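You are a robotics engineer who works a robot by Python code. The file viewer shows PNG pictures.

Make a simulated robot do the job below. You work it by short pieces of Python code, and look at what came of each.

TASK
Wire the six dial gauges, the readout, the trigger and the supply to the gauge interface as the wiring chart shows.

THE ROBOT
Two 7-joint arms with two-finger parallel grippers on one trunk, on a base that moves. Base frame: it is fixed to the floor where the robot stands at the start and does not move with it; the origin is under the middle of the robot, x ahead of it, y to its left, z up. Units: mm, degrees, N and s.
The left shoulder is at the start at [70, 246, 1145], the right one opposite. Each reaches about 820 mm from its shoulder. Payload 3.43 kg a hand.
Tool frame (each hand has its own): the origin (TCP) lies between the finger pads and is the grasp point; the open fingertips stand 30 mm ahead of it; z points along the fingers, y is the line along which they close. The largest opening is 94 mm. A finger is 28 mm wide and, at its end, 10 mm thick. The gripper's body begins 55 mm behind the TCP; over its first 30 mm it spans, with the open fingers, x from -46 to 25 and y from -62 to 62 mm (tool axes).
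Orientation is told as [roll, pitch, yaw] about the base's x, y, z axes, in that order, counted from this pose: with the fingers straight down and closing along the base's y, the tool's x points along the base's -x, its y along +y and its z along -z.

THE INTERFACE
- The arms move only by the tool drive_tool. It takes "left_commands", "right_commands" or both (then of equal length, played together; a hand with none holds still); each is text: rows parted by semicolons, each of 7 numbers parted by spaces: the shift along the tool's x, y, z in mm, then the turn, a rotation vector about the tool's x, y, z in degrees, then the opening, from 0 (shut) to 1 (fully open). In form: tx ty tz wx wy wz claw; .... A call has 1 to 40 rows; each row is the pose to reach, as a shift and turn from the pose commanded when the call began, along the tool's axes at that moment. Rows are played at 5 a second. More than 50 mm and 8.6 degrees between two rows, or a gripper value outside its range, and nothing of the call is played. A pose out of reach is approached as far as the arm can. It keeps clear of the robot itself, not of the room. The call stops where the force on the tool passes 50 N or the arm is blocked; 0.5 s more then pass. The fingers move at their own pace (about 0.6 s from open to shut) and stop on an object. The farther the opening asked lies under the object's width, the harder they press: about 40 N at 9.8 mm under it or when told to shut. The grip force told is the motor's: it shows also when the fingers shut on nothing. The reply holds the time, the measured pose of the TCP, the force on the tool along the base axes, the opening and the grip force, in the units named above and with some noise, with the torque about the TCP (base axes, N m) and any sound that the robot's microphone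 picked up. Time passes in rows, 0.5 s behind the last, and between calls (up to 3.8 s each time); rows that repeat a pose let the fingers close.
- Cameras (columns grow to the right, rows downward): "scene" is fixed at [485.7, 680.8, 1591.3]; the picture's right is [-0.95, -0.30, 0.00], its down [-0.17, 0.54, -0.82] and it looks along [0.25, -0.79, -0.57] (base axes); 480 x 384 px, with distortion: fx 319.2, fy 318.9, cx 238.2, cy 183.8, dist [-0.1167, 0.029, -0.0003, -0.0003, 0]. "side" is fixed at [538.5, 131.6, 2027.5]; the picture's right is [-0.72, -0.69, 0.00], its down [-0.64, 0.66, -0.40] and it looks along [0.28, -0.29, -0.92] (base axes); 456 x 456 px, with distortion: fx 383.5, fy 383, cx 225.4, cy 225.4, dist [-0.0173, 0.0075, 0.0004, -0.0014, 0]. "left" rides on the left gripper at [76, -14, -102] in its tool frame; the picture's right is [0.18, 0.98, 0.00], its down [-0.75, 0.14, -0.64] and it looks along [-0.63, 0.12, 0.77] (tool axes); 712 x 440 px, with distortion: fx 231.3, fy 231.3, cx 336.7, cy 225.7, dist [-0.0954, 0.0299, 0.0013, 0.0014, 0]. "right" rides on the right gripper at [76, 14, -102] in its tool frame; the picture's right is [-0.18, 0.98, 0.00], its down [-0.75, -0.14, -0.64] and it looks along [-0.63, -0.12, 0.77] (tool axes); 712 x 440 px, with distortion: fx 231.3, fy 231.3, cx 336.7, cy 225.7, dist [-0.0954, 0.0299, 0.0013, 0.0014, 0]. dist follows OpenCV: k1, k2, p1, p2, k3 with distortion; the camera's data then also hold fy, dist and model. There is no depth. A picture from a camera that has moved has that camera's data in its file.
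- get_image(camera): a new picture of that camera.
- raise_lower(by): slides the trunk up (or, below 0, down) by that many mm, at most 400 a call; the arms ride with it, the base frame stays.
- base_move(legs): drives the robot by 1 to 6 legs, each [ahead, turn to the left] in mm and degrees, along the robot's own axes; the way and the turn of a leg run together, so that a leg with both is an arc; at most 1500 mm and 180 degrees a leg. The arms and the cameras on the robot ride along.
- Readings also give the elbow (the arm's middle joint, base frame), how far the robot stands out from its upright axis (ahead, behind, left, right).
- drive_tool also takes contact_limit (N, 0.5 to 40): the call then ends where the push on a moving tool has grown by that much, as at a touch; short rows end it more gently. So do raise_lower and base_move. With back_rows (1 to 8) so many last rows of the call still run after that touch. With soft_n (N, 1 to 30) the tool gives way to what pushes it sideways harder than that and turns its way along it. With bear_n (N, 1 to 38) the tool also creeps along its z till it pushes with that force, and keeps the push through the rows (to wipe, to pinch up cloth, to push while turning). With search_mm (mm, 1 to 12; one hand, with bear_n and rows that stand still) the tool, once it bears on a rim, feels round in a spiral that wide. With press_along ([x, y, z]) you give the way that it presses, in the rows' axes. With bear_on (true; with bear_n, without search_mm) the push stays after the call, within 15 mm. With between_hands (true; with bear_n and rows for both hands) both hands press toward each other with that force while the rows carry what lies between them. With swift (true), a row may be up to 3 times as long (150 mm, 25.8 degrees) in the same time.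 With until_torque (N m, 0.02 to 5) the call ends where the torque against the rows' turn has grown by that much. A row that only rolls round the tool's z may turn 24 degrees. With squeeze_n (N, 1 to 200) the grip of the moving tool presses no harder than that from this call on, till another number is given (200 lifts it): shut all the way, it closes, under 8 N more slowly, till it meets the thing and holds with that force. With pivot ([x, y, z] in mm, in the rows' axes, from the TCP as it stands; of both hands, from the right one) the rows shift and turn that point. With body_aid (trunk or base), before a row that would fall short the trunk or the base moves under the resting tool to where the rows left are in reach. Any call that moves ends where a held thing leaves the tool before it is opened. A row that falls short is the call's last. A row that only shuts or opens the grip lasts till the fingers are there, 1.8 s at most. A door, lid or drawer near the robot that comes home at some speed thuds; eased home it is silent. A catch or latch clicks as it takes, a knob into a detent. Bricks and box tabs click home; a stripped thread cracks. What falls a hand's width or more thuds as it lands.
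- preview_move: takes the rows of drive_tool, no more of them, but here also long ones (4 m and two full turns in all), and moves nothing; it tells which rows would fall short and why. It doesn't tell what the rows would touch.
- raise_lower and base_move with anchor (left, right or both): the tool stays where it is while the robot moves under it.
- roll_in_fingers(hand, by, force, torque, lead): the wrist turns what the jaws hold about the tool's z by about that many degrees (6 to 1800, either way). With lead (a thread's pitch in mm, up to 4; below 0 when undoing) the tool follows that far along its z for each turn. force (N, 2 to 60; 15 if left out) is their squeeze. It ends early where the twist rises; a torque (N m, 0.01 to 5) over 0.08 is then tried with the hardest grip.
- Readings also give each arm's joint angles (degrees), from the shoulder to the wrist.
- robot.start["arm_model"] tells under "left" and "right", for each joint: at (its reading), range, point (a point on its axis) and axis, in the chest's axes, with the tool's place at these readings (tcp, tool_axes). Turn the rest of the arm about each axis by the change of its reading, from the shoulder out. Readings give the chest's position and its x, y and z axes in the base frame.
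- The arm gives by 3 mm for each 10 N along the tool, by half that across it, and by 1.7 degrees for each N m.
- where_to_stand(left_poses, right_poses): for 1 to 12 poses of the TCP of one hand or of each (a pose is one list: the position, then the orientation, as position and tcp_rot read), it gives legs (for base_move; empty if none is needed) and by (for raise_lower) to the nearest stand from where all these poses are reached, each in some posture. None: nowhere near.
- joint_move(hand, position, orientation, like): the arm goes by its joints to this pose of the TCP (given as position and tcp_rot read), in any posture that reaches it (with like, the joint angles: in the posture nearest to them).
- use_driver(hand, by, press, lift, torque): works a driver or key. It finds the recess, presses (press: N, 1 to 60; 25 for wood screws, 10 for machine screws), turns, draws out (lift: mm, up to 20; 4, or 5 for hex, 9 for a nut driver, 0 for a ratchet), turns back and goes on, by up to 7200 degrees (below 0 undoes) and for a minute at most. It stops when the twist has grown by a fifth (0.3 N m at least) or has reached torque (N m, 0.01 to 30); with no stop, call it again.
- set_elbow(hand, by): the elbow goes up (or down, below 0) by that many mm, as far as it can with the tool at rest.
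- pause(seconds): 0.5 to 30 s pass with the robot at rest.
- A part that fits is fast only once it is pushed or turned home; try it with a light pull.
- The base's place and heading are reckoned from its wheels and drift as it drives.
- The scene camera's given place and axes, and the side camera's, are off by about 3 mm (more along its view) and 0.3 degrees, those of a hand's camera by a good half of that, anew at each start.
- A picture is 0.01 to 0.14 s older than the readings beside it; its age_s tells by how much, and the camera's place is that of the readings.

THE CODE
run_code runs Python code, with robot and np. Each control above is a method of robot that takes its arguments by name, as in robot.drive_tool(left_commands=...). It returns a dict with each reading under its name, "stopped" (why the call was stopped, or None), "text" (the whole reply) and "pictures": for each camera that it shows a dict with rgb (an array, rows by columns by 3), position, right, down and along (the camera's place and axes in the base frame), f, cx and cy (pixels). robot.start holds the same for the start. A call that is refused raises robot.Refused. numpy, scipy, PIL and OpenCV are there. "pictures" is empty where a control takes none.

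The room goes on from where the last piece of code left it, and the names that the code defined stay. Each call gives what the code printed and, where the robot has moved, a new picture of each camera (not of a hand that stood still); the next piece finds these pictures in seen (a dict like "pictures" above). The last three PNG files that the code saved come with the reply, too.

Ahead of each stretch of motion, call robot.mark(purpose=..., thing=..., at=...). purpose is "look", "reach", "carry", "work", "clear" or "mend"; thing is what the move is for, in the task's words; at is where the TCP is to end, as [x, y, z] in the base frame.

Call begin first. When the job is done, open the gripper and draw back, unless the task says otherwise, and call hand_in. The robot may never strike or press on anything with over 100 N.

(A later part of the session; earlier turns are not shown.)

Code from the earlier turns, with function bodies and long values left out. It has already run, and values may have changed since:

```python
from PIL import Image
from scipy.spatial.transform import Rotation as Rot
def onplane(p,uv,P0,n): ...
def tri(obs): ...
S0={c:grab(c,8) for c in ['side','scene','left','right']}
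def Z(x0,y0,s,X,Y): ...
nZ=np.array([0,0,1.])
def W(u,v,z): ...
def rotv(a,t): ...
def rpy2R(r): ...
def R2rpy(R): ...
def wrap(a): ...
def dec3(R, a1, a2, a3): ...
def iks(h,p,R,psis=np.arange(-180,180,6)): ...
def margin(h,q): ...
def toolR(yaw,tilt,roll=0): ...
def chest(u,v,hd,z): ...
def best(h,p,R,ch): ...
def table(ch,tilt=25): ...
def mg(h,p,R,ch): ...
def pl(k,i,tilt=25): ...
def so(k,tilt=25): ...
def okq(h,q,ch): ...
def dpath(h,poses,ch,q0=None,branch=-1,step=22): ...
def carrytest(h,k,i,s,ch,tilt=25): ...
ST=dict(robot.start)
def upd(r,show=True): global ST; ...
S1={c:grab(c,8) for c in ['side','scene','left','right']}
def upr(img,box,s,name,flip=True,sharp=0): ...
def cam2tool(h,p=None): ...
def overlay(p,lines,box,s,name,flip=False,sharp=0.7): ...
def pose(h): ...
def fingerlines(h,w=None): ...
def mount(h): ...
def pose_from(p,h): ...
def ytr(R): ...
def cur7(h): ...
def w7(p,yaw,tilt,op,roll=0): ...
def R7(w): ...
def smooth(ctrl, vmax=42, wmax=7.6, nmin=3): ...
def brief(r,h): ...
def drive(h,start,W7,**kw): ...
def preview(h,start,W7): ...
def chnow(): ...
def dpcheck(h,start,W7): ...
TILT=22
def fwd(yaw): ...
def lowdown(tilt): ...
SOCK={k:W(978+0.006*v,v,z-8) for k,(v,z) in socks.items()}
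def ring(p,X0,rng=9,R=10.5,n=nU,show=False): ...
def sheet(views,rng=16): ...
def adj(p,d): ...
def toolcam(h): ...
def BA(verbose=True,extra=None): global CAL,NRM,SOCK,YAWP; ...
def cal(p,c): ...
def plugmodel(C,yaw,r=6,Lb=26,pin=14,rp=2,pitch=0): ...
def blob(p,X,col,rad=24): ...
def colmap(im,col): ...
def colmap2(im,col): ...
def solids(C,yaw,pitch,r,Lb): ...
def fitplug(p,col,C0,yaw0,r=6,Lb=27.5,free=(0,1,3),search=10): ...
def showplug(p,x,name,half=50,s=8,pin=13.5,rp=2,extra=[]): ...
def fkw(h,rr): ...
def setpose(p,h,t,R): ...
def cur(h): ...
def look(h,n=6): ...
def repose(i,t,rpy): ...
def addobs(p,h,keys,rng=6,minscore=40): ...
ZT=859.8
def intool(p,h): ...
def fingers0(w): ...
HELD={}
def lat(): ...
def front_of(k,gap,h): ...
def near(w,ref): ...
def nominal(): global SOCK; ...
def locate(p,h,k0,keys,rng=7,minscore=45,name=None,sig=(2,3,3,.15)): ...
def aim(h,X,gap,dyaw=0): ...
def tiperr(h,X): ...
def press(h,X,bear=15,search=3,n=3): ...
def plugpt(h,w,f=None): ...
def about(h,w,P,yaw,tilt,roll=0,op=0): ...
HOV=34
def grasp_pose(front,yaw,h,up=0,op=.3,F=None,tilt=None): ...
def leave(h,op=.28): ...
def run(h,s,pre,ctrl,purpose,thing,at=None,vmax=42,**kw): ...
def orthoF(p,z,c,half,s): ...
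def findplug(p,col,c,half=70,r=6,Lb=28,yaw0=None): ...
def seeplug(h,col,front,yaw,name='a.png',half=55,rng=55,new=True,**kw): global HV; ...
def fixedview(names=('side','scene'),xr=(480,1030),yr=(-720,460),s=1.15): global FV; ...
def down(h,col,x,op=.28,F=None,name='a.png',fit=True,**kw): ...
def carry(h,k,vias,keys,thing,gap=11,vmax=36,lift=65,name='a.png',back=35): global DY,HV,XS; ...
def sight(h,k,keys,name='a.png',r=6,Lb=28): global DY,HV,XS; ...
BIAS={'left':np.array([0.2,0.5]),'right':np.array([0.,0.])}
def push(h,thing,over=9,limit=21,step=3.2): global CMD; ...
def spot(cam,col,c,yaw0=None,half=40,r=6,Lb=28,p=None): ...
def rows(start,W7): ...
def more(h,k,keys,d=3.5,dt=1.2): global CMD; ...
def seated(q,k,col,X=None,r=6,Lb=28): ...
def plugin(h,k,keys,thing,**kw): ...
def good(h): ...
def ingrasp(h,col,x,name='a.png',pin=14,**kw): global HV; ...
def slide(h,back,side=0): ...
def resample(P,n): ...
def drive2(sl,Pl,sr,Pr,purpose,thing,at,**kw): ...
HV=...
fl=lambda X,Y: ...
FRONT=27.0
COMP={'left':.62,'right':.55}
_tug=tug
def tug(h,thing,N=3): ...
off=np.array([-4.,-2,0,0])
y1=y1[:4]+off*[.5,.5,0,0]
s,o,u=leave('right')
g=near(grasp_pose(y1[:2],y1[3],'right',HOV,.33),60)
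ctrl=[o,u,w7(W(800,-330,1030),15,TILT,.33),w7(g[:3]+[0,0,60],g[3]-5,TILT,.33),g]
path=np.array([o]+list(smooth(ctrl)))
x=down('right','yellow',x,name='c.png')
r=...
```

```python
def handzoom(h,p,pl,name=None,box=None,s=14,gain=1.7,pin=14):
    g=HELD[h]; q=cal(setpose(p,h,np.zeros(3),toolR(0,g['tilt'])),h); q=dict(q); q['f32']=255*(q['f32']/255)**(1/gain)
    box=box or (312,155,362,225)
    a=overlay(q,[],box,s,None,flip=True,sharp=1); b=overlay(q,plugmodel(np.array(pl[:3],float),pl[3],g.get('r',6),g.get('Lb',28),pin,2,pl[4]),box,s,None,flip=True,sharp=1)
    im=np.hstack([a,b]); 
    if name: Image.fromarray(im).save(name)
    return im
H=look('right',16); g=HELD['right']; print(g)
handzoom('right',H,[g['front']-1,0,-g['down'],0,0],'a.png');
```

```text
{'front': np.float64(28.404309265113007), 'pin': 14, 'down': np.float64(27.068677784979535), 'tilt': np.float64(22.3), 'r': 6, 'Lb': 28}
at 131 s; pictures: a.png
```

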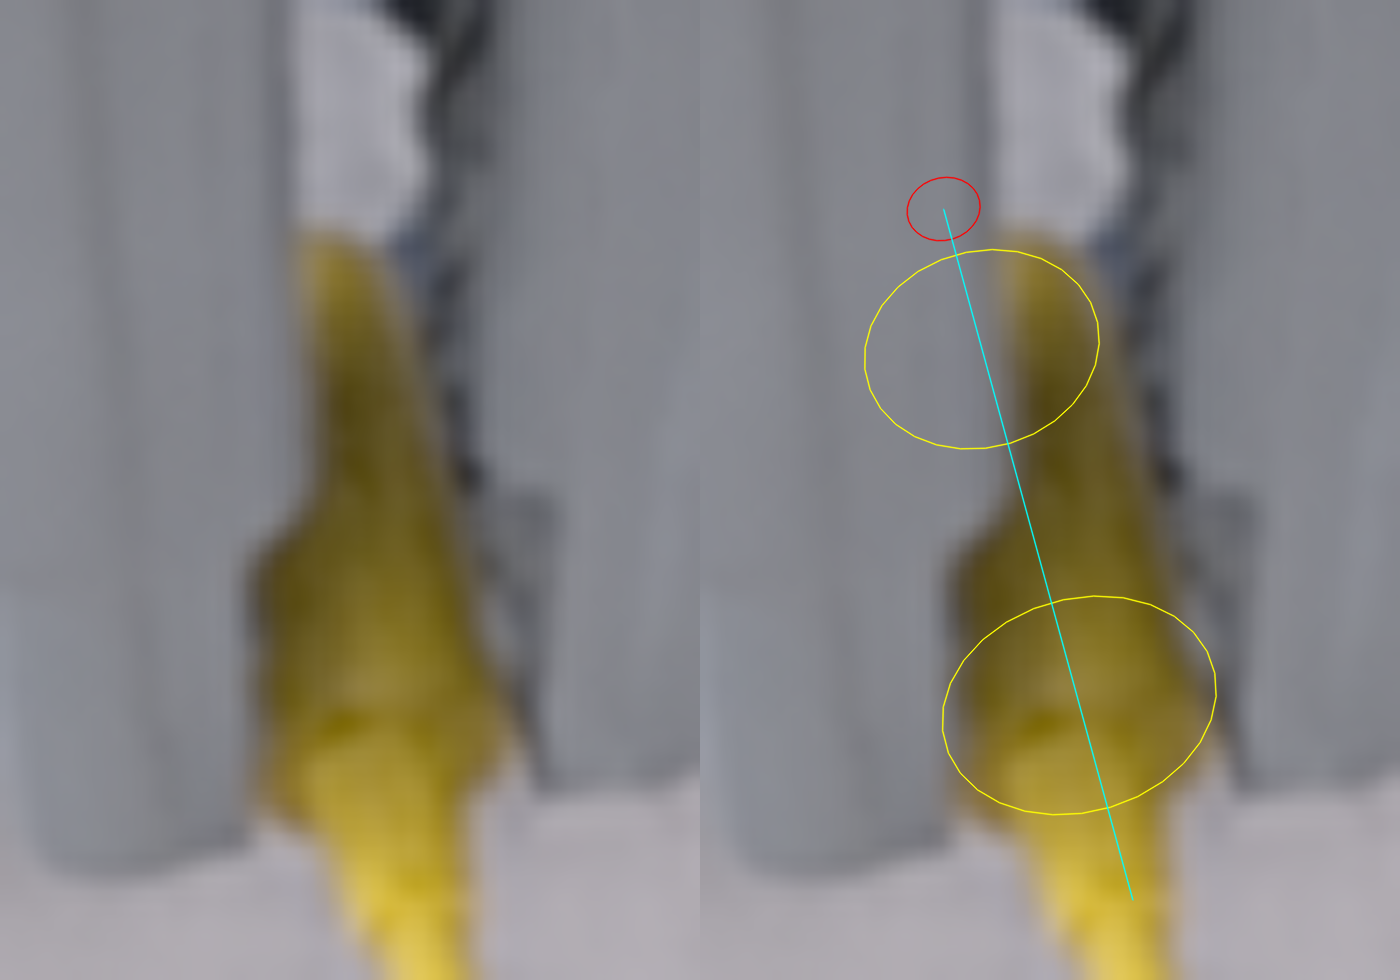

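```python
s=cur7('right'); s[6]=0; G=s.copy(); G[:3]+=-NRM*28; G[2]=ZT+lowdown(TILT); G[4]=TILT; hh=s[2]-G[2]; path=[]
for dz,t in [(hh*.85,.4),(hh*.62,.8),(hh*.4,1),(10,1),(7,1),(5,1),(3.5,1),(2,1),(.5,1),(-1,1),(-2.5,1),(-4,1)]:
    w=s+(G-s)*t; w[2]=G[2]+dz; path.append(w)
robot.mark(purpose='mend',thing='yellow lead plug that pitched in the fingers',at=[round(float(v),1) for v in G[:3]])
r=drive('right',s,path,contact_limit=4); print(cur7('right')-G)
H=look('right',10); handzoom('right',H,[g['front']-1,0,-g['down'],0,0],'a.png');
```

```text
t=133.7 stop=stopped in row 9 (right hand): the force on the tool changed by as much as was asked; the commanded pose now lies on the row's line, as far along as the tool got pos=[849.6, -380.0, 898.5] rot=[-0.4, -22.0, -7.9] F=[0.4, 0.1, 0.9] T=[-0.01, 0.02, -0.01] w=10.7 g=40.3 q=[97.2, 23.2, 49.9, 81.9, -86.7, -47.2, 70.6] el=[534.1, -504.0, 1263.0] chest=[305.6, -75.9, 1246.7]
   >> right joints allow a turn about the tool's z of: [100.0, -240.0] | stopped in row 9 (right hand): the force on the tool changed by as much as was asked; the commanded pose now lies on the row's line, as far along as the tool got
[-0.37 -0.09  5.64 -0.05  0.   -0.37  0.  ]
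at 134 s; pictures: scene, right, side, a.png
```

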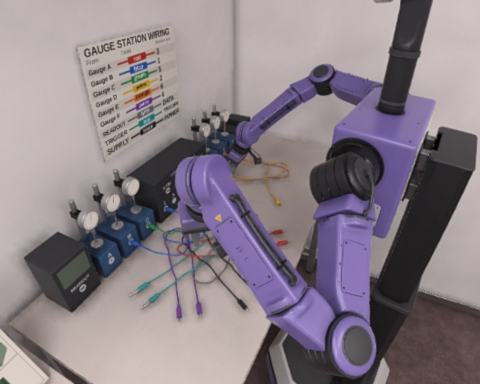

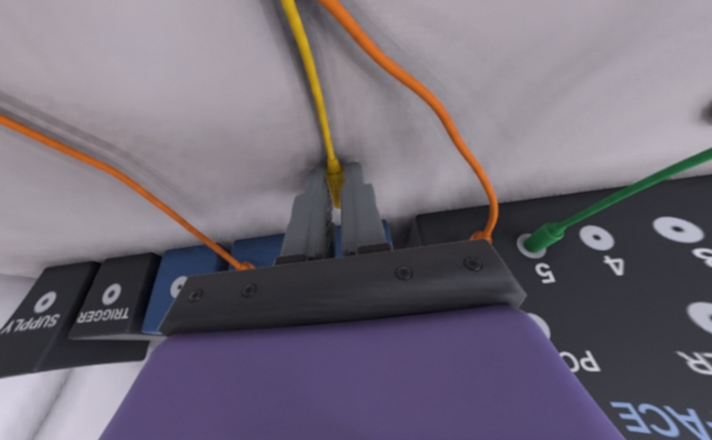

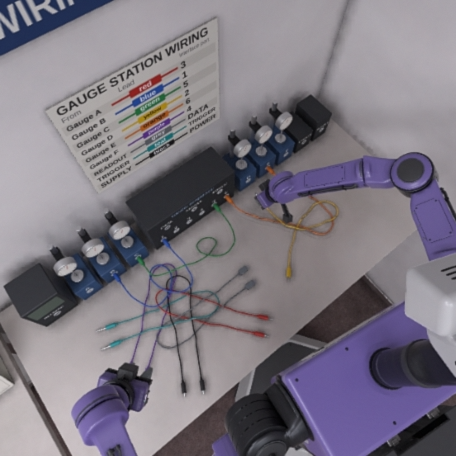

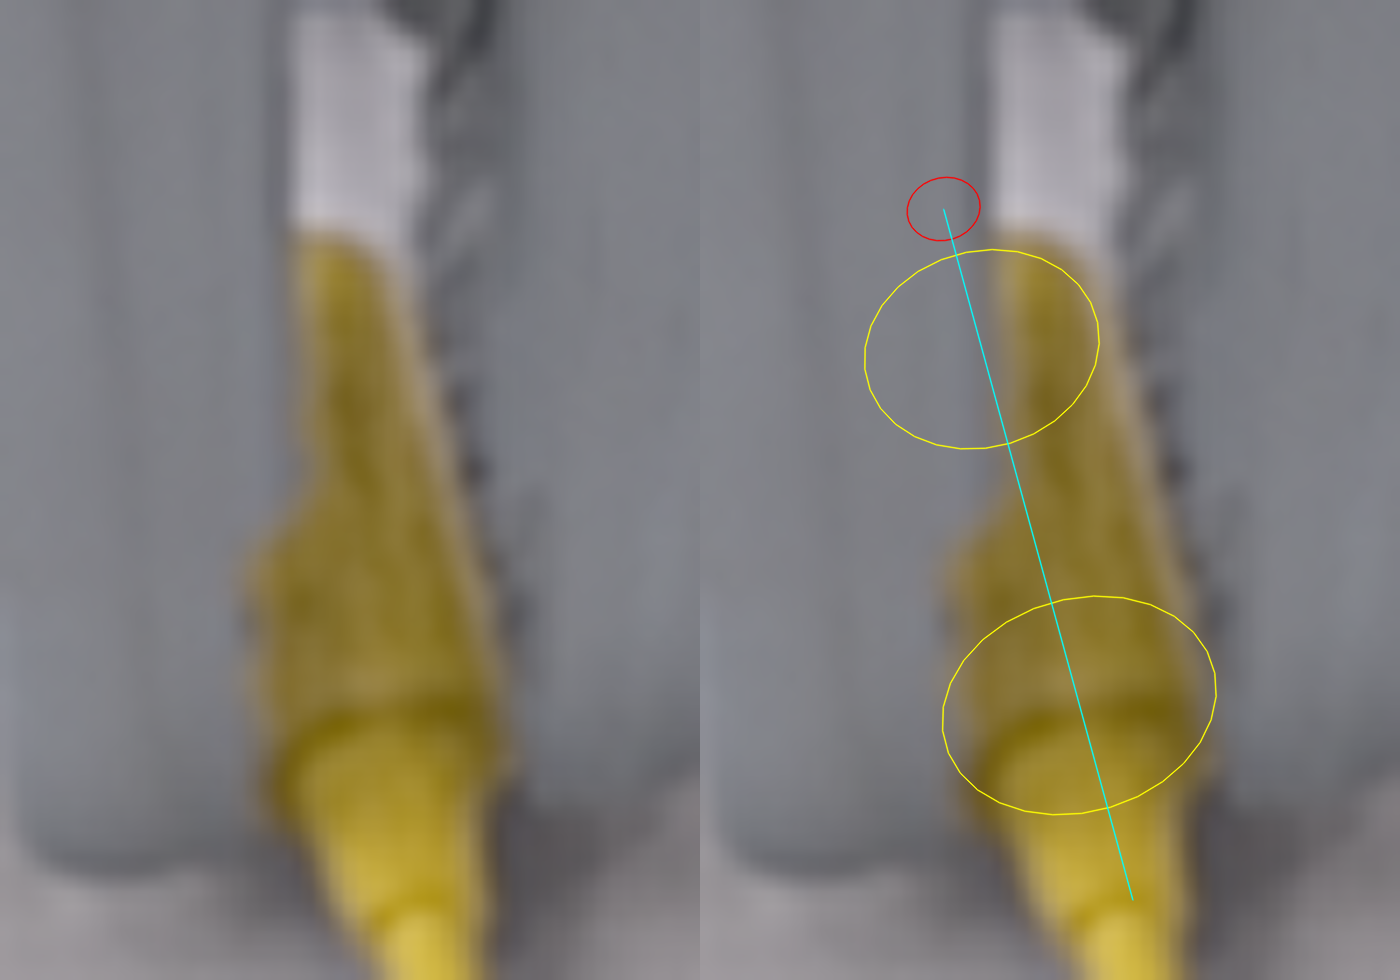

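```python
s=cur7('right'); s[6]=0; o=s.copy(); o[6]=.28
r=drive('right',s,[o]); x=seeplug('right','yellow',(s[:3]+fwd(s[3])*26)[:2],s[3],rng=22)
print((x[:3]-s[:3])@fwd(s[3]),(x[:3]-s[:3])@np.cross(nZ,fwd(s[3])))
```

```text
t=134.3 stop=None pos=[849.6, -380.0, 898.2] rot=[-0.4, -22.0, -7.9] F=[-0.7, 0.1, 0.3] T=[0.02, 0.04, -0.04] w=26.1 g=0.0 q=[97.2, 23.2, 49.9, 81.9, -86.7, -47.2, 70.6] el=[534.1, -504.0, 1263.0] chest=[305.5, -76.0, 1246.8]
   >> right joints allow a turn about the tool's z of: [100.0, -240.0]
plug [ 880.29 -385.1   865.8   -11.59    0.      6.     28.  ]
31.101736973847853 -0.7565876275404868
at 134 s; pictures: scene, right, side, a.png
```

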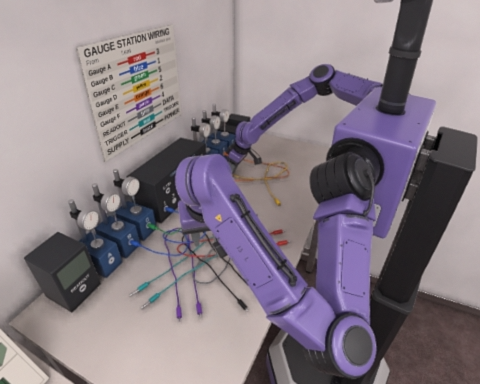

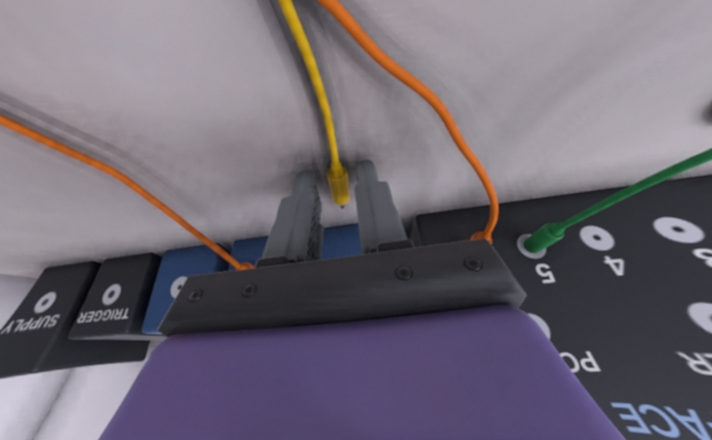

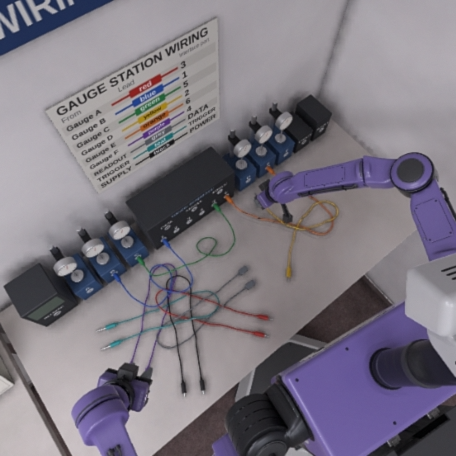

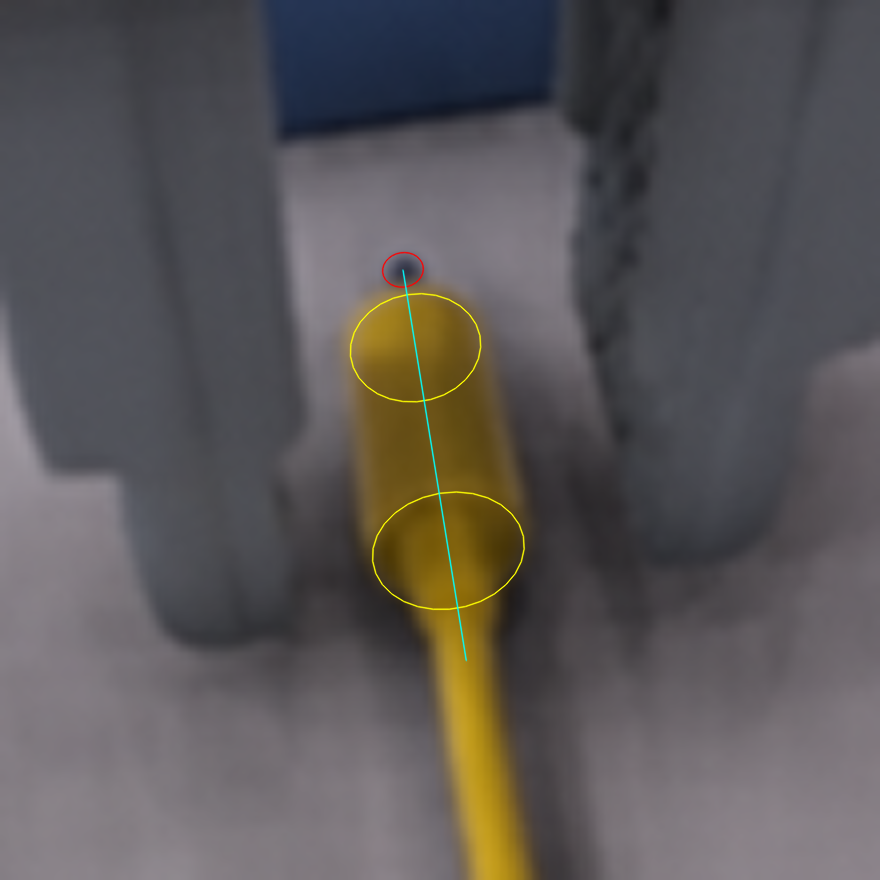

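```python
L1=cal(S1['left'],'left'); SDc=cal(S0['side'],'side'); SCc=cal(S0['scene'],'scene')
for nm,ob in dict(A=[(L1,(566,206)),(SDc,Z(0,80,3,196,565)),(SCc,Z(0,0,3,272,661))],B=[(L1,(521,206)),(SDc,Z(0,80,3,280,510)),(SCc,Z(0,0,3,338,609))],F=[(L1,(99,198)),(SDc,Z(0,80,3,856,127)),(SCc,Z(0,0,3,679,348))],
   anvilA=[(SDc,Z(0,80,3,232,588)),(SCc,Z(0,0,3,291,729))],boxtop=[(L1,(436,174)),(SDc,Z(0,80,3,447,446)),(SCc,Z(0,0,3,465,557))]).items():
    X,e=tri(ob); print(nm,'behind face %.1f'%((X-SOCK['A'])@NRM),'z %.1f'%X[2],np.round(e,1))
pl=lambda p,uv:onplane(p,uv,SOCK['A'],NRM)
print('RO top',pl(SCc,Z(0,0,3,253,728)),'gauge top',pl(SCc,Z(0,0,3,345,728)),'box top',pl(L1,(436,174)))
print('T,S top',pl(L1,Z(0,70,5,1450-1100,650-243)),pl(L1,Z(0,70,5,1450-1443,650-228)))
```

```text
A behind face 38.8 z 1044.0 [1.  2.9 2.7]
B behind face 38.8 z 1044.9 [2.2 1.4 2.6]
F behind face 37.5 z 1045.3 [1.7 1.3 2.1]
anvilA behind face 42.2 z 958.3 [0.1 0.1]
boxtop behind face 5.9 z 1020.2 [3.9 4.6 1.5]
RO top [1022.3   274.03 1031.02] gauge top [1010.32  188.52  954.75] box top [ 981.24  -19.07 1024.55]
T,S top [ 889.89 -671.05  946.47] [ 878.68 -751.03  972.99]
at 134 s; pictures: none, as the robot has not moved
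```

```python
def style(t):
    global TILT,FRONT
    TILT,FRONT={12:(12,22.5),22:(22,26.0)}[t]
def good(h):
    g=HELD[h]; t=np.radians(g['tilt']); fc=14*np.cos(t)+30*np.sin(t); return fc+.8<g['front']<fc+5.5
style(12)
s=cur7('right'); G=near(grasp_pose(x[:2],x[3],'right',0,.28),s[3]); path=[]
for dz,t in [(5,.35),(4,.7),(3,1),(1.5,1),(0,1),(-1.5,1),(-3,1),(-4.5,1)]:
    w=s+(G-s)*t; w[2]=G[2]+dz; path.append(w)
robot.mark(purpose='mend',thing='yellow lead plug, new grip',at=[round(float(v),1) for v in G[:3]])
r=drive('right',s,path,contact_limit=3); x=ingrasp('right','yellow',x,name='c.png')
def shut(h,name='a.png'):
    s=cur7(h); c=s.copy(); c[6]=0; drive(h,s,[c]); g=HELD[h]
    return handzoom(h,look(h,10),[g['front']-.4,0,-g['down'],0,0],name,s=10,pin=g['pin'])
if good('right'):
    a=shut('right',None); HELD['right']['front']+=1
    r=carry('right','D',[],['F','T','S','4','3','PWR'],'yellow lead plug to gauge D',lift=42,back=14,name=None)
    g=HELD['right']; b=handzoom('right',HV,[g['front']-1.4,0,-g['down'],0,0],None,s=10); Image.fromarray(np.hstack([a[:,500:],b[:,500:]])).save('a.png')
```

```text
t=136.4 stop=stopped in row 7 (right hand): the force on the tool changed by as much as was asked; the commanded pose now lies on the row's line, as far along as the tool got pos=[858.0, -380.7, 891.2] rot=[0.2, -12.0, -11.6] F=[0.2, 0.2, 0.3] T=[0.01, 0.01, 0.0] w=26.1 g=0.3 q=[93.3, 18.5, 53.6, 69.4, -67.0, -58.0, 60.7] el=[550.8, -482.7, 1245.9] chest=[305.3, -75.9, 1246.7]
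   >> right joints allow a turn about the tool's z of: [170.0, -230.0] | stopped in row 7 (right hand): the force on the tool changed by as much as was asked; the commanded pose now lies on the row's line, as far along as the tool got
in fingers: front 22.6 side -0.5 dyaw 0.2 z off -0.9
t=136.9 stop=None pos=[857.8, -380.3, 892.8] rot=[0.2, -12.0, -11.6] F=[-0.1, 0.7, 0.0] T=[0.01, 0.06, 0.0] w=11.4 g=39.7 q=[93.2, 18.4, 53.7, 68.9, -66.8, -58.1, 60.3] el=[547.0, -482.8, 1242.4] chest=[305.4, -75.9, 1246.8]
   >> right joints allow a turn about the tool's z of: [170.0, -230.0]
preview 4 rows: every row is in reach
t=138.3 stop=None pos=[879.1, -387.5, 930.7] rot=[0.2, -12.1, -8.0] F=[-0.4, -0.1, 0.2] T=[0.01, -0.03, -0.05] w=11.4 g=40.0 q=[95.5, 17.9, 56.0, 65.4, -61.0, -62.4, 52.8] el=[549.8, -476.5, 1257.3] chest=[305.3, -76.0, 1246.8]
   >> right joints allow a turn about the tool's z of: [170.0, -230.0]
landed off by [-1.44 -2.56 -0.47  0.02  0.1   0.2 ]
locate D from ['F', 'T', 'S', '4', 'PWR'] du dv dz dyaw [ 0.44 -0.79 -0.88  0.04] sd [0.14 0.19 0.11 0.04] res px [ 0.08 -0.06 -0.01 -0.02 -0.02 -0.05  0.15 -0.01 -0.16  0.1 ]
tip in/left/up [-12.46  -1.84   0.47]
at 138 s; pictures: scene, right, side, c.png, b.png, a.png
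```

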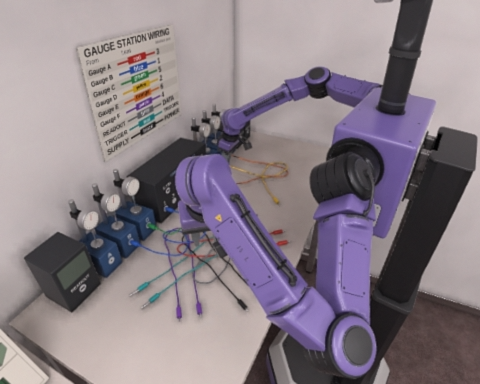

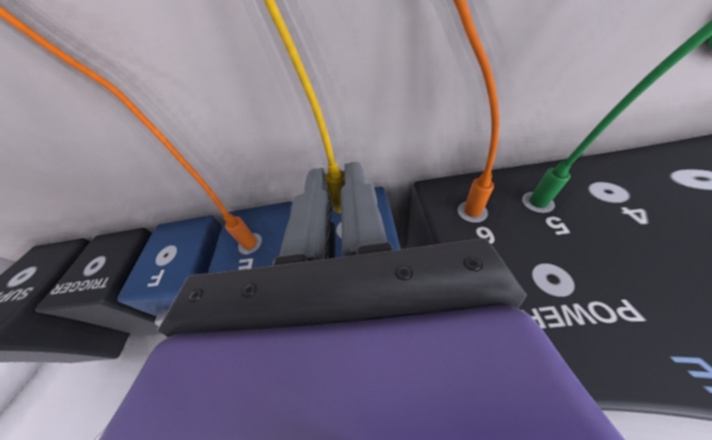

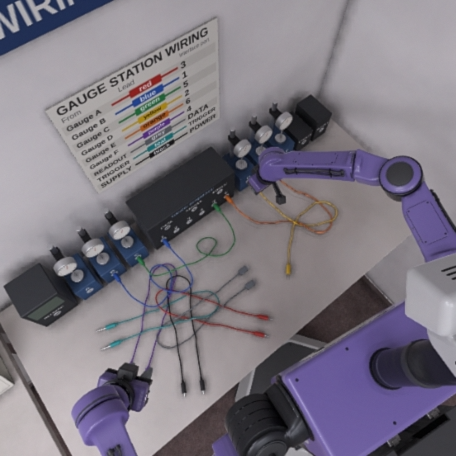

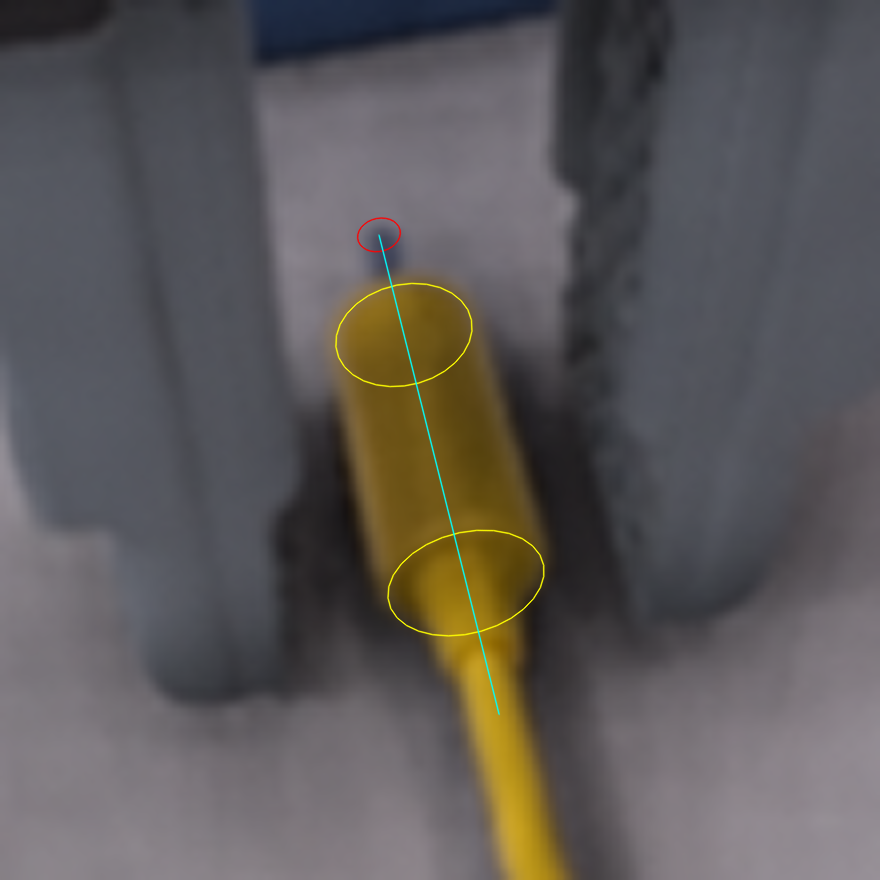

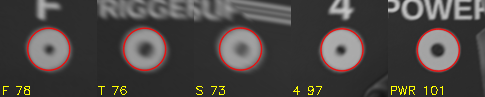

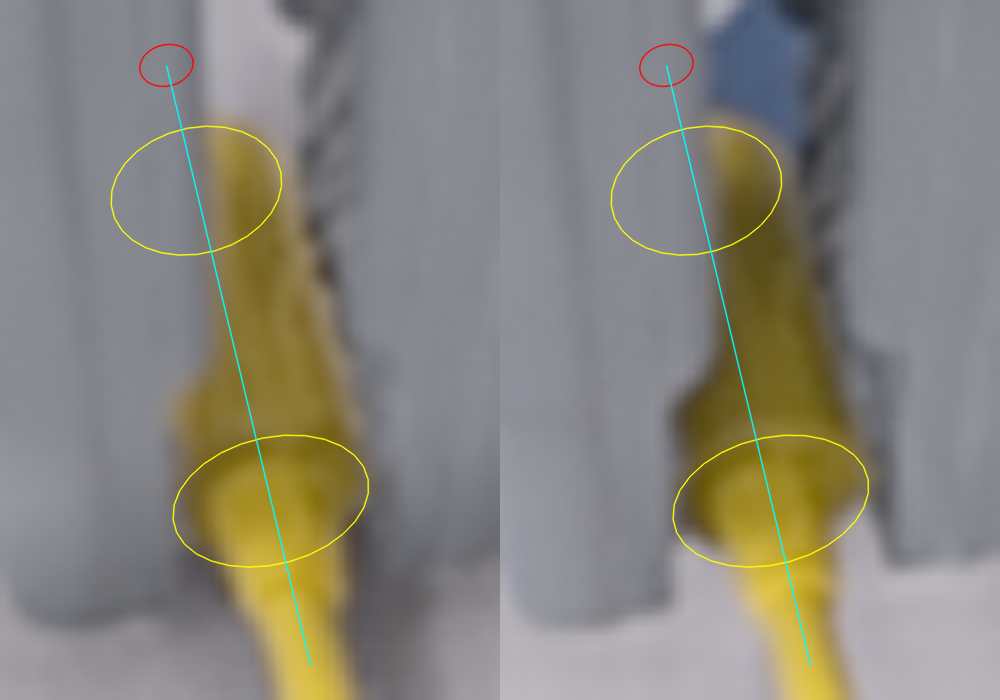

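```python
plugin('right','D',['F','T','S','4','PWR'],'yellow lead plug in gauge D',over=8)
y0=spot('side','yellow',(620,-250),130,50)
im=fixedview(('side',),xr=(480,1000),yr=(-650,100),s=1.7); im.save('c.png')
for hd in (-10,-3,0,4,8):
    c=np.array(ST['chest position']); ch=(c,Rot.from_euler('z',hd-7.4,degrees=True).as_matrix()); style(22)
    g=grasp_pose(y0[:2],y0[3],'right'); print(hd,mg('right',g[:3],R7(g),ch),mg('right',*so('2',22),ch),mg('right',*so('3',22),ch))
```

```text
t=141.1 stop=None pos=[905.3, -388.4, 929.3] rot=[-0.6, -11.6, -7.9] F=[-20.0, 0.7, 2.7] T=[-0.01, 0.43, -0.08] w=11.4 g=39.9 q=[91.0, 10.9, 58.0, 50.1, -55.6, -66.8, 46.2] el=[566.2, -447.4, 1235.5] chest=[301.6, -76.2, 1246.0]
   >> right joints allow a turn about the tool's z of: [160.0, -220.0] | heard: snap
tip in/left/up [13.38  0.5  -1.26] mean F [-18.16, 0.03, 2.56]
locate D from ['F', 'T', '4', 'PWR'] du dv dz dyaw [-0.92 -0.2  -1.84  0.04] sd [0.12 0.22 0.13 0.05] res px [-0.   -0.16  0.06 -0.17  0.31  0.01 -0.37  0.21]
tip in/left/up [14.74 -0.1  -0.29]
t=141.9 stop=None pos=[904.9, -388.4, 929.0] rot=[-0.3, -12.2, -8.1] F=[4.1, -2.3, 0.1] T=[-0.05, -0.1, -0.03] w=11.4 g=40.5 q=[92.3, 13.2, 58.6, 54.6, -58.1, -65.9, 48.6] el=[560.0, -456.5, 1241.3] chest=[307.2, -76.0, 1242.4]
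   >> right joints allow a turn about the tool's z of: [160.0, -220.0]
PULL N 3.0 [ 2.69 -2.34 -0.15] depth 14.74 -> [14.61 -0.11 -0.2 ]
side yellow score 285 [ 635.87 -252.87  865.8   132.92]
-10 41.35741333203384 -1 -1
-3 34.24799405798052 -1 20.541557416321325
0 31.35806906237036 15.221433348571054 26.629146863048845
4 27.65835532193904 23.89329641565928 34.269689120905554
8 24.14440219242931 31.788915906895852 41.636180458992584
at 142 s; pictures: scene, right, side, b.png, a.png, c.png
```

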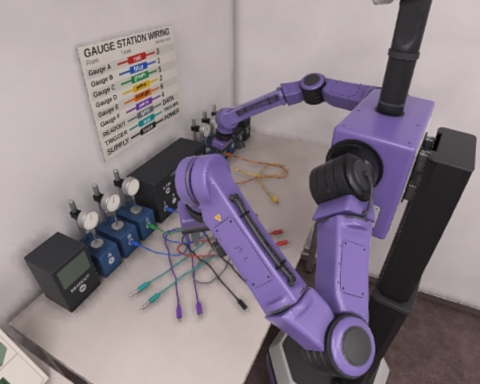

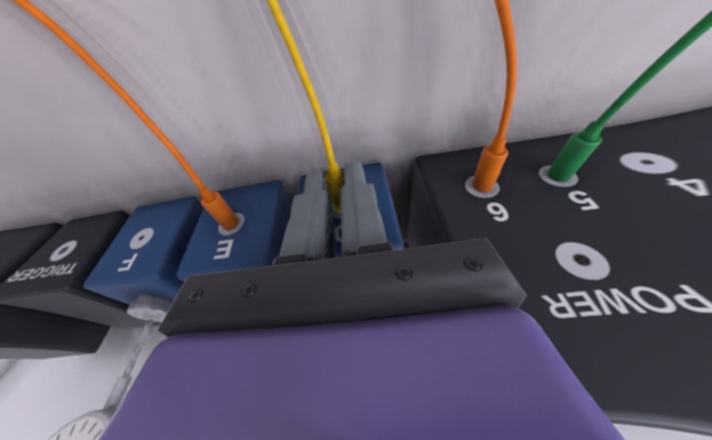

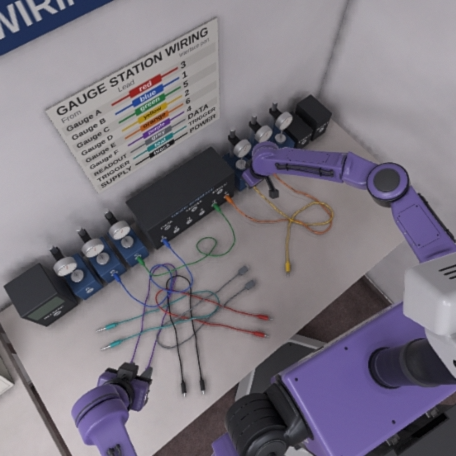

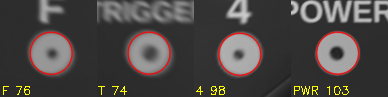

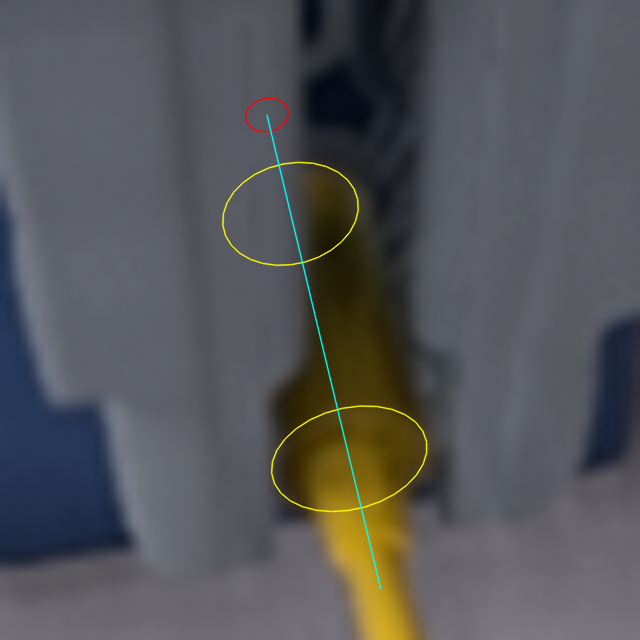

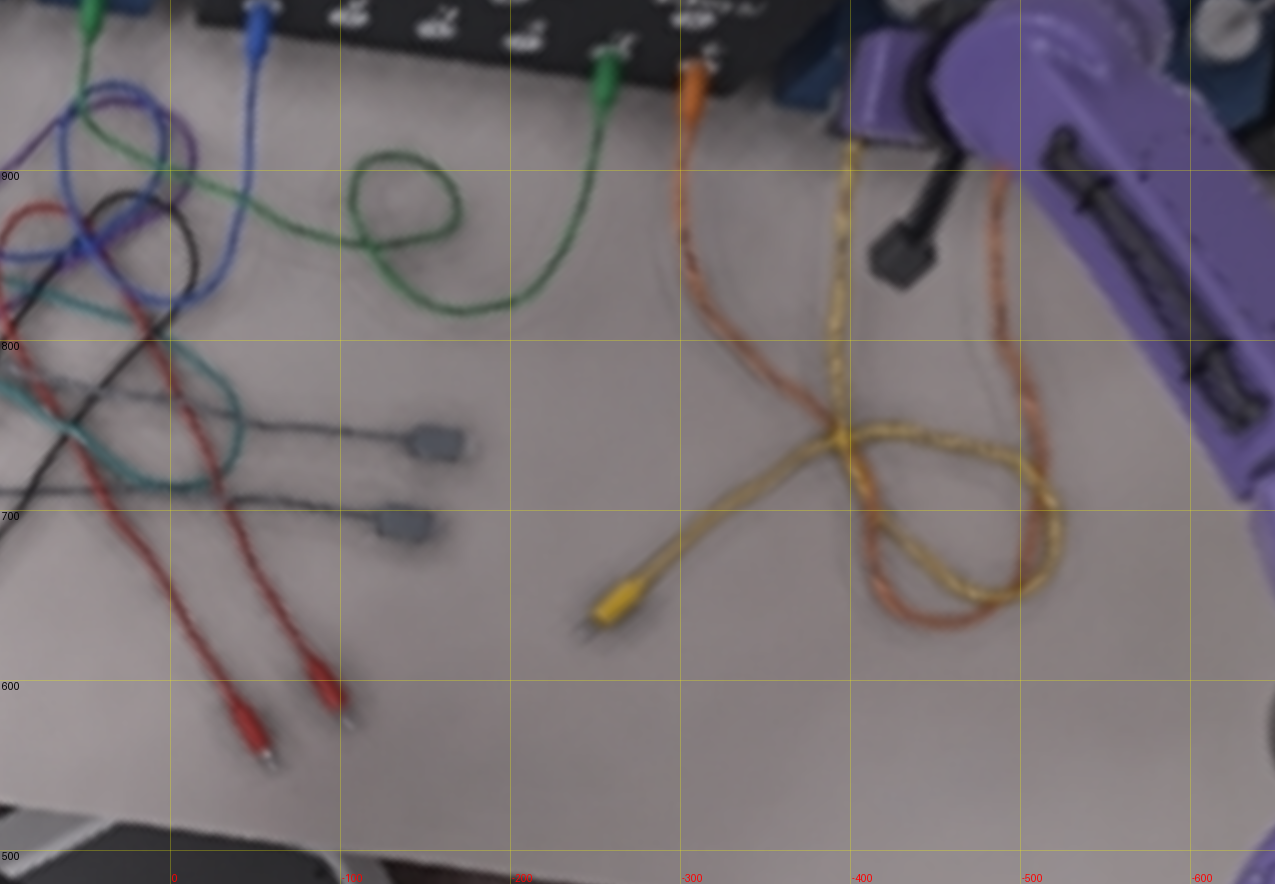

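```python
style(22); y0=y0[:4]+[-3,-1,0,0]
sl=cur7('left'); g=near(grasp_pose(y0[:2],y0[3],'left',HOV,.33),-200)
ctrl=[sl,w7(W(740,130,1110),-110,TILT,.33),w7(W(720,-80,1050),-190,TILT,.33),w7(g[:3]+[0,0,55],g[3]+4,TILT,.33),g]
Pl=smooth(ctrl); preview('left',sl,Pl); dpcheck('left',sl,Pl)
HELD['left']=dict(front=27.5,pin=14,down=27,tilt=22); e=front_of('2',11,'left'); G=g.copy(); G[2]-=HOV
P2=smooth([G,w7(G[:3]+[0,0,65],G[3],22,0),w7(W(790,-110,975),-140,22,0),w7(W(860,0,975),-40,22,0),w7(e[:3]-NRM*35+[0,0,8],e[3],22,0),e],vmax=36)
print(robot.preview_move(left_commands=rows(sl,list(Pl[1::2])+[g]+list(P2[::2])+[e]))['text'])
```

```text
preview 26 rows: every row is in reach
dp margin 4.4135981030051425 [  69.68   -4.74   90.15   69.92  -50.22 -124.78  -89.89]
every row is in reach
at 142 s; pictures: scene, side
```

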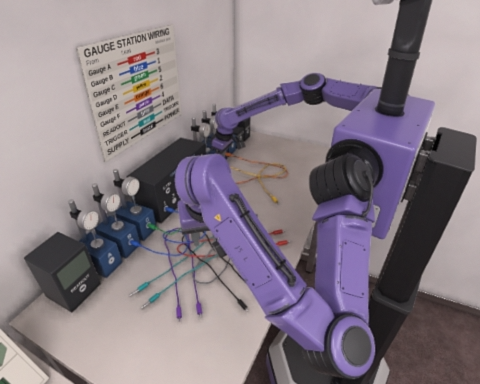

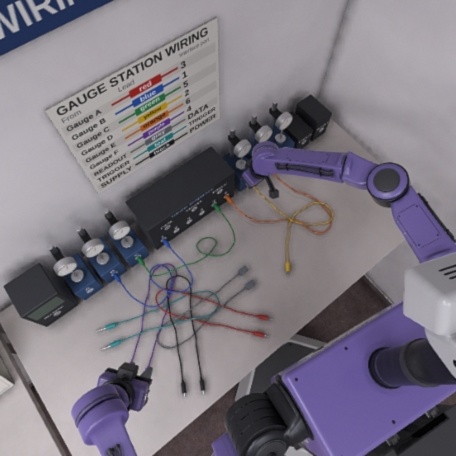

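```python
sr,o,u=leave('right'); Pr=[o]+list(smooth([o,u,w7(W(830,-400,1080),15,15,.33),w7(W(660,-480,1100),60,12,.33)]))
r=drive2(sl,Pl,sr,Pr,'reach','yellow lead, second plug',g[:3]-[0,0,HOV])
if r: x=seeplug('left','yellow',y0[:2],y0[3],rng=25)
```

```text
preview 26 every row is in reach
t=147.9 stop=None pos=[649.7, -273.2, 927.2] rot=[0.1, -22.1, 132.8] F=[-0.3, 0.7, 0.0] T=[0.02, 0.0, 0.01] w=30.9 g=0.1 q=[91.6, -9.6, 63.5, 70.3, -32.8, -97.5, -107.9] el=[691.2, -14.1, 1237.1] chest=[305.1, -76.1, 1241.1]
   >> left joints allow a turn about the tool's z of: [100.0, -120.0] | right joints allow a turn about the tool's z of: [180.0, -150.0]
t=147.9 stop=None pos=[593.6, -561.7, 1103.4] rot=[0.4, -12.2, 60.1] F=[-0.5, 0.3, -0.9] T=[0.03, -0.01, -0.02] w=30.0 g=0.1 q=[126.1, 89.9, 61.9, 115.6, -41.5, -109.3, -15.8] el=[240.9, -617.0, 1245.9] chest=[305.1, -76.1, 1241.1]
   >> left joints allow a turn about the tool's z of: [100.0, -120.0] | right joints allow a turn about the tool's z of: [180.0, -150.0]
plug [ 631.09 -254.08  865.8   132.05    0.      6.     28.  ]
at 148 s; pictures: scene, right, left, side, a.png
```

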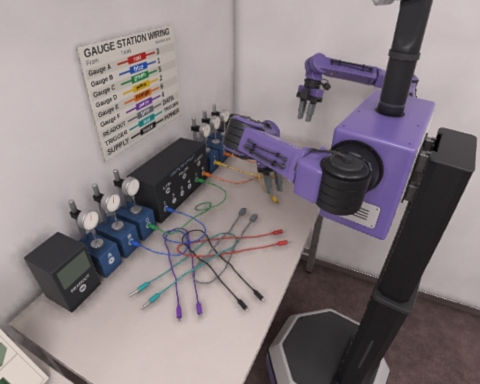

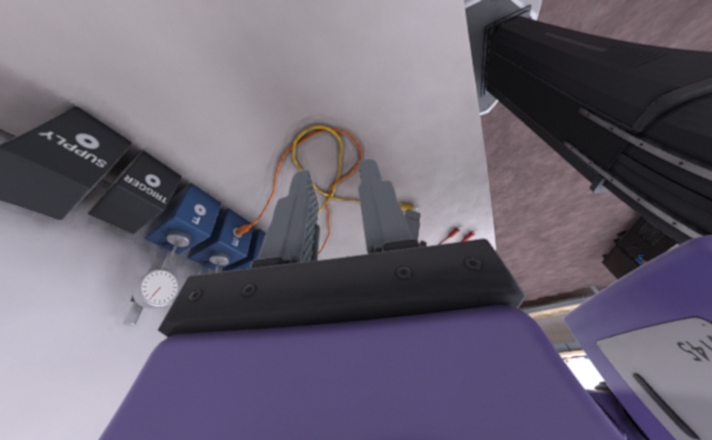

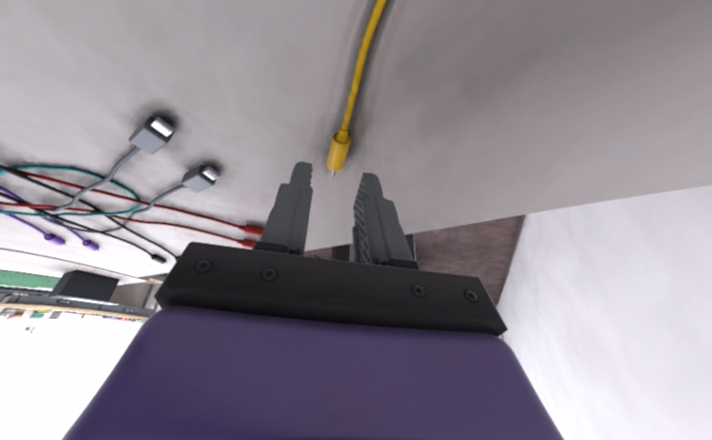

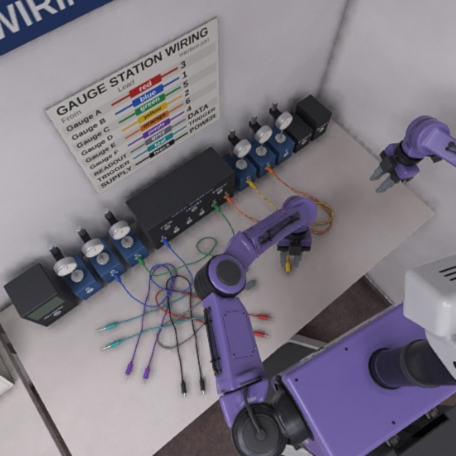

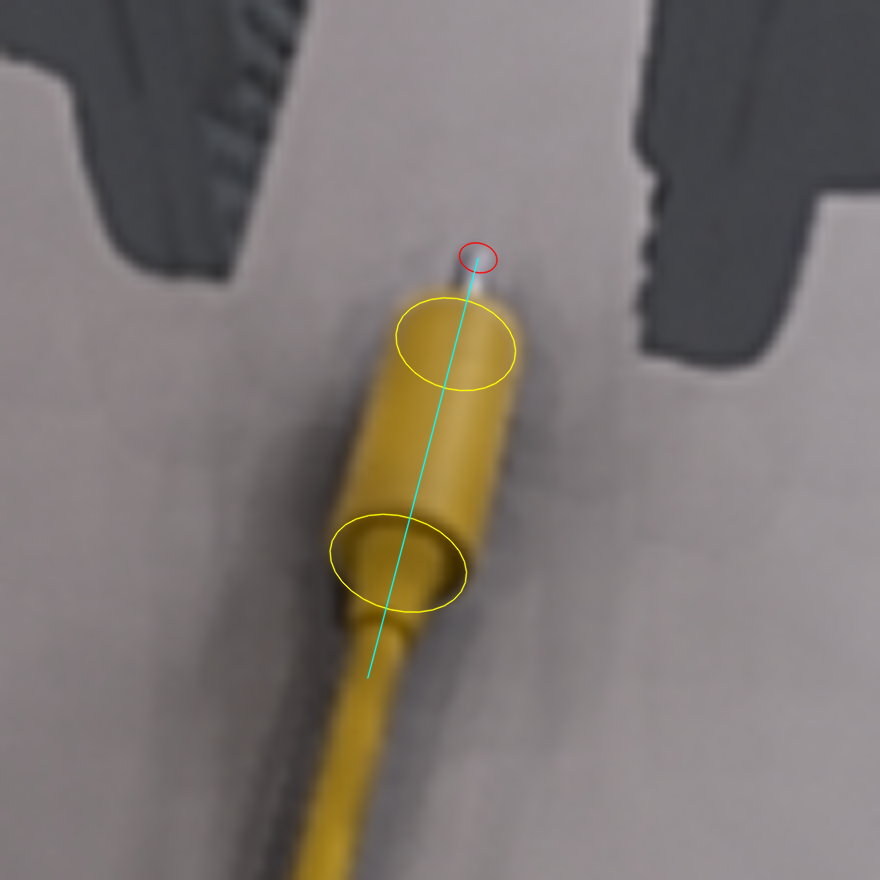

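```python
x=down('left','yellow',x,name='c.png')
def held(h,name='a.png',prev=None,bias=1.4):
    g=HELD[h]; b=handzoom(h,HV,[g['front']-bias,0,-g['down'],0,0],None,s=9,pin=g['pin']); w=b.shape[1]//2
    Image.fromarray(np.hstack(([prev[:,w:]] if prev is not None else [])+[b[:,w:]])).save(name)
def shut(h):
    s=cur7(h); c=s.copy(); c[6]=0; drive(h,s,[c]); g=HELD[h]
    return handzoom(h,look(h,10),[g['front']-.4,0,-g['down'],0,0],None,s=9,pin=g['pin'])
if good('left'):
    a=shut('left'); HELD['left']['front']+=1
    if ST['left_gripper_width']>11:
        r=carry('left','2',[(W(740,-160,1010),-170),(W(810,-120,1020),-80),(W(860,0,985),-18)],['3','4','A','RO','TRIG','PWR','DATA'],'yellow lead plug to port 2',name=None,lift=80); held('left',prev=a)
    else: Image.fromarray(a).save('a.png')
```

```text
t=150.6 stop=stopped in row 9 (left hand): the force on the tool changed by as much as was asked; the commanded pose now lies on the row's line, as far along as the tool got pos=[648.8, -273.0, 893.0] rot=[0.0, -22.1, 132.1] F=[-0.4, -0.2, 0.0] T=[0.03, 0.0, -0.04] w=26.6 g=0.3 q=[87.6, -11.7, 61.2, 66.0, -35.5, -95.3, -111.1] el=[683.7, -23.0, 1214.2] chest=[304.9, -76.1, 1241.0]
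   >> left joints allow a turn about the tool's z of: [90.0, -110.0] | stopped in row 9 (left hand): the force on the tool changed by as much as was asked; the commanded pose now lies on the row's line, as far along as the tool got
off [0.3  0.39 0.14 0.05 0.1  0.  ]
in fingers: front 25.6 side -0.2 dyaw 0.2 z off 0.1
t=151.2 stop=None pos=[648.4, -272.5, 893.0] rot=[0.0, -22.1, 132.1] F=[-0.7, 0.5, 0.9] T=[-0.01, 0.02, 0.04] w=10.9 g=40.1 q=[87.6, -11.6, 61.2, 66.3, -35.5, -95.2, -111.0] el=[686.3, -23.2, 1216.0] chest=[304.8, -76.3, 1241.0]
   >> left joints allow a turn about the tool's z of: [90.0, -110.0]
at 151 s; pictures: scene, left, side, c.png, a.png
```

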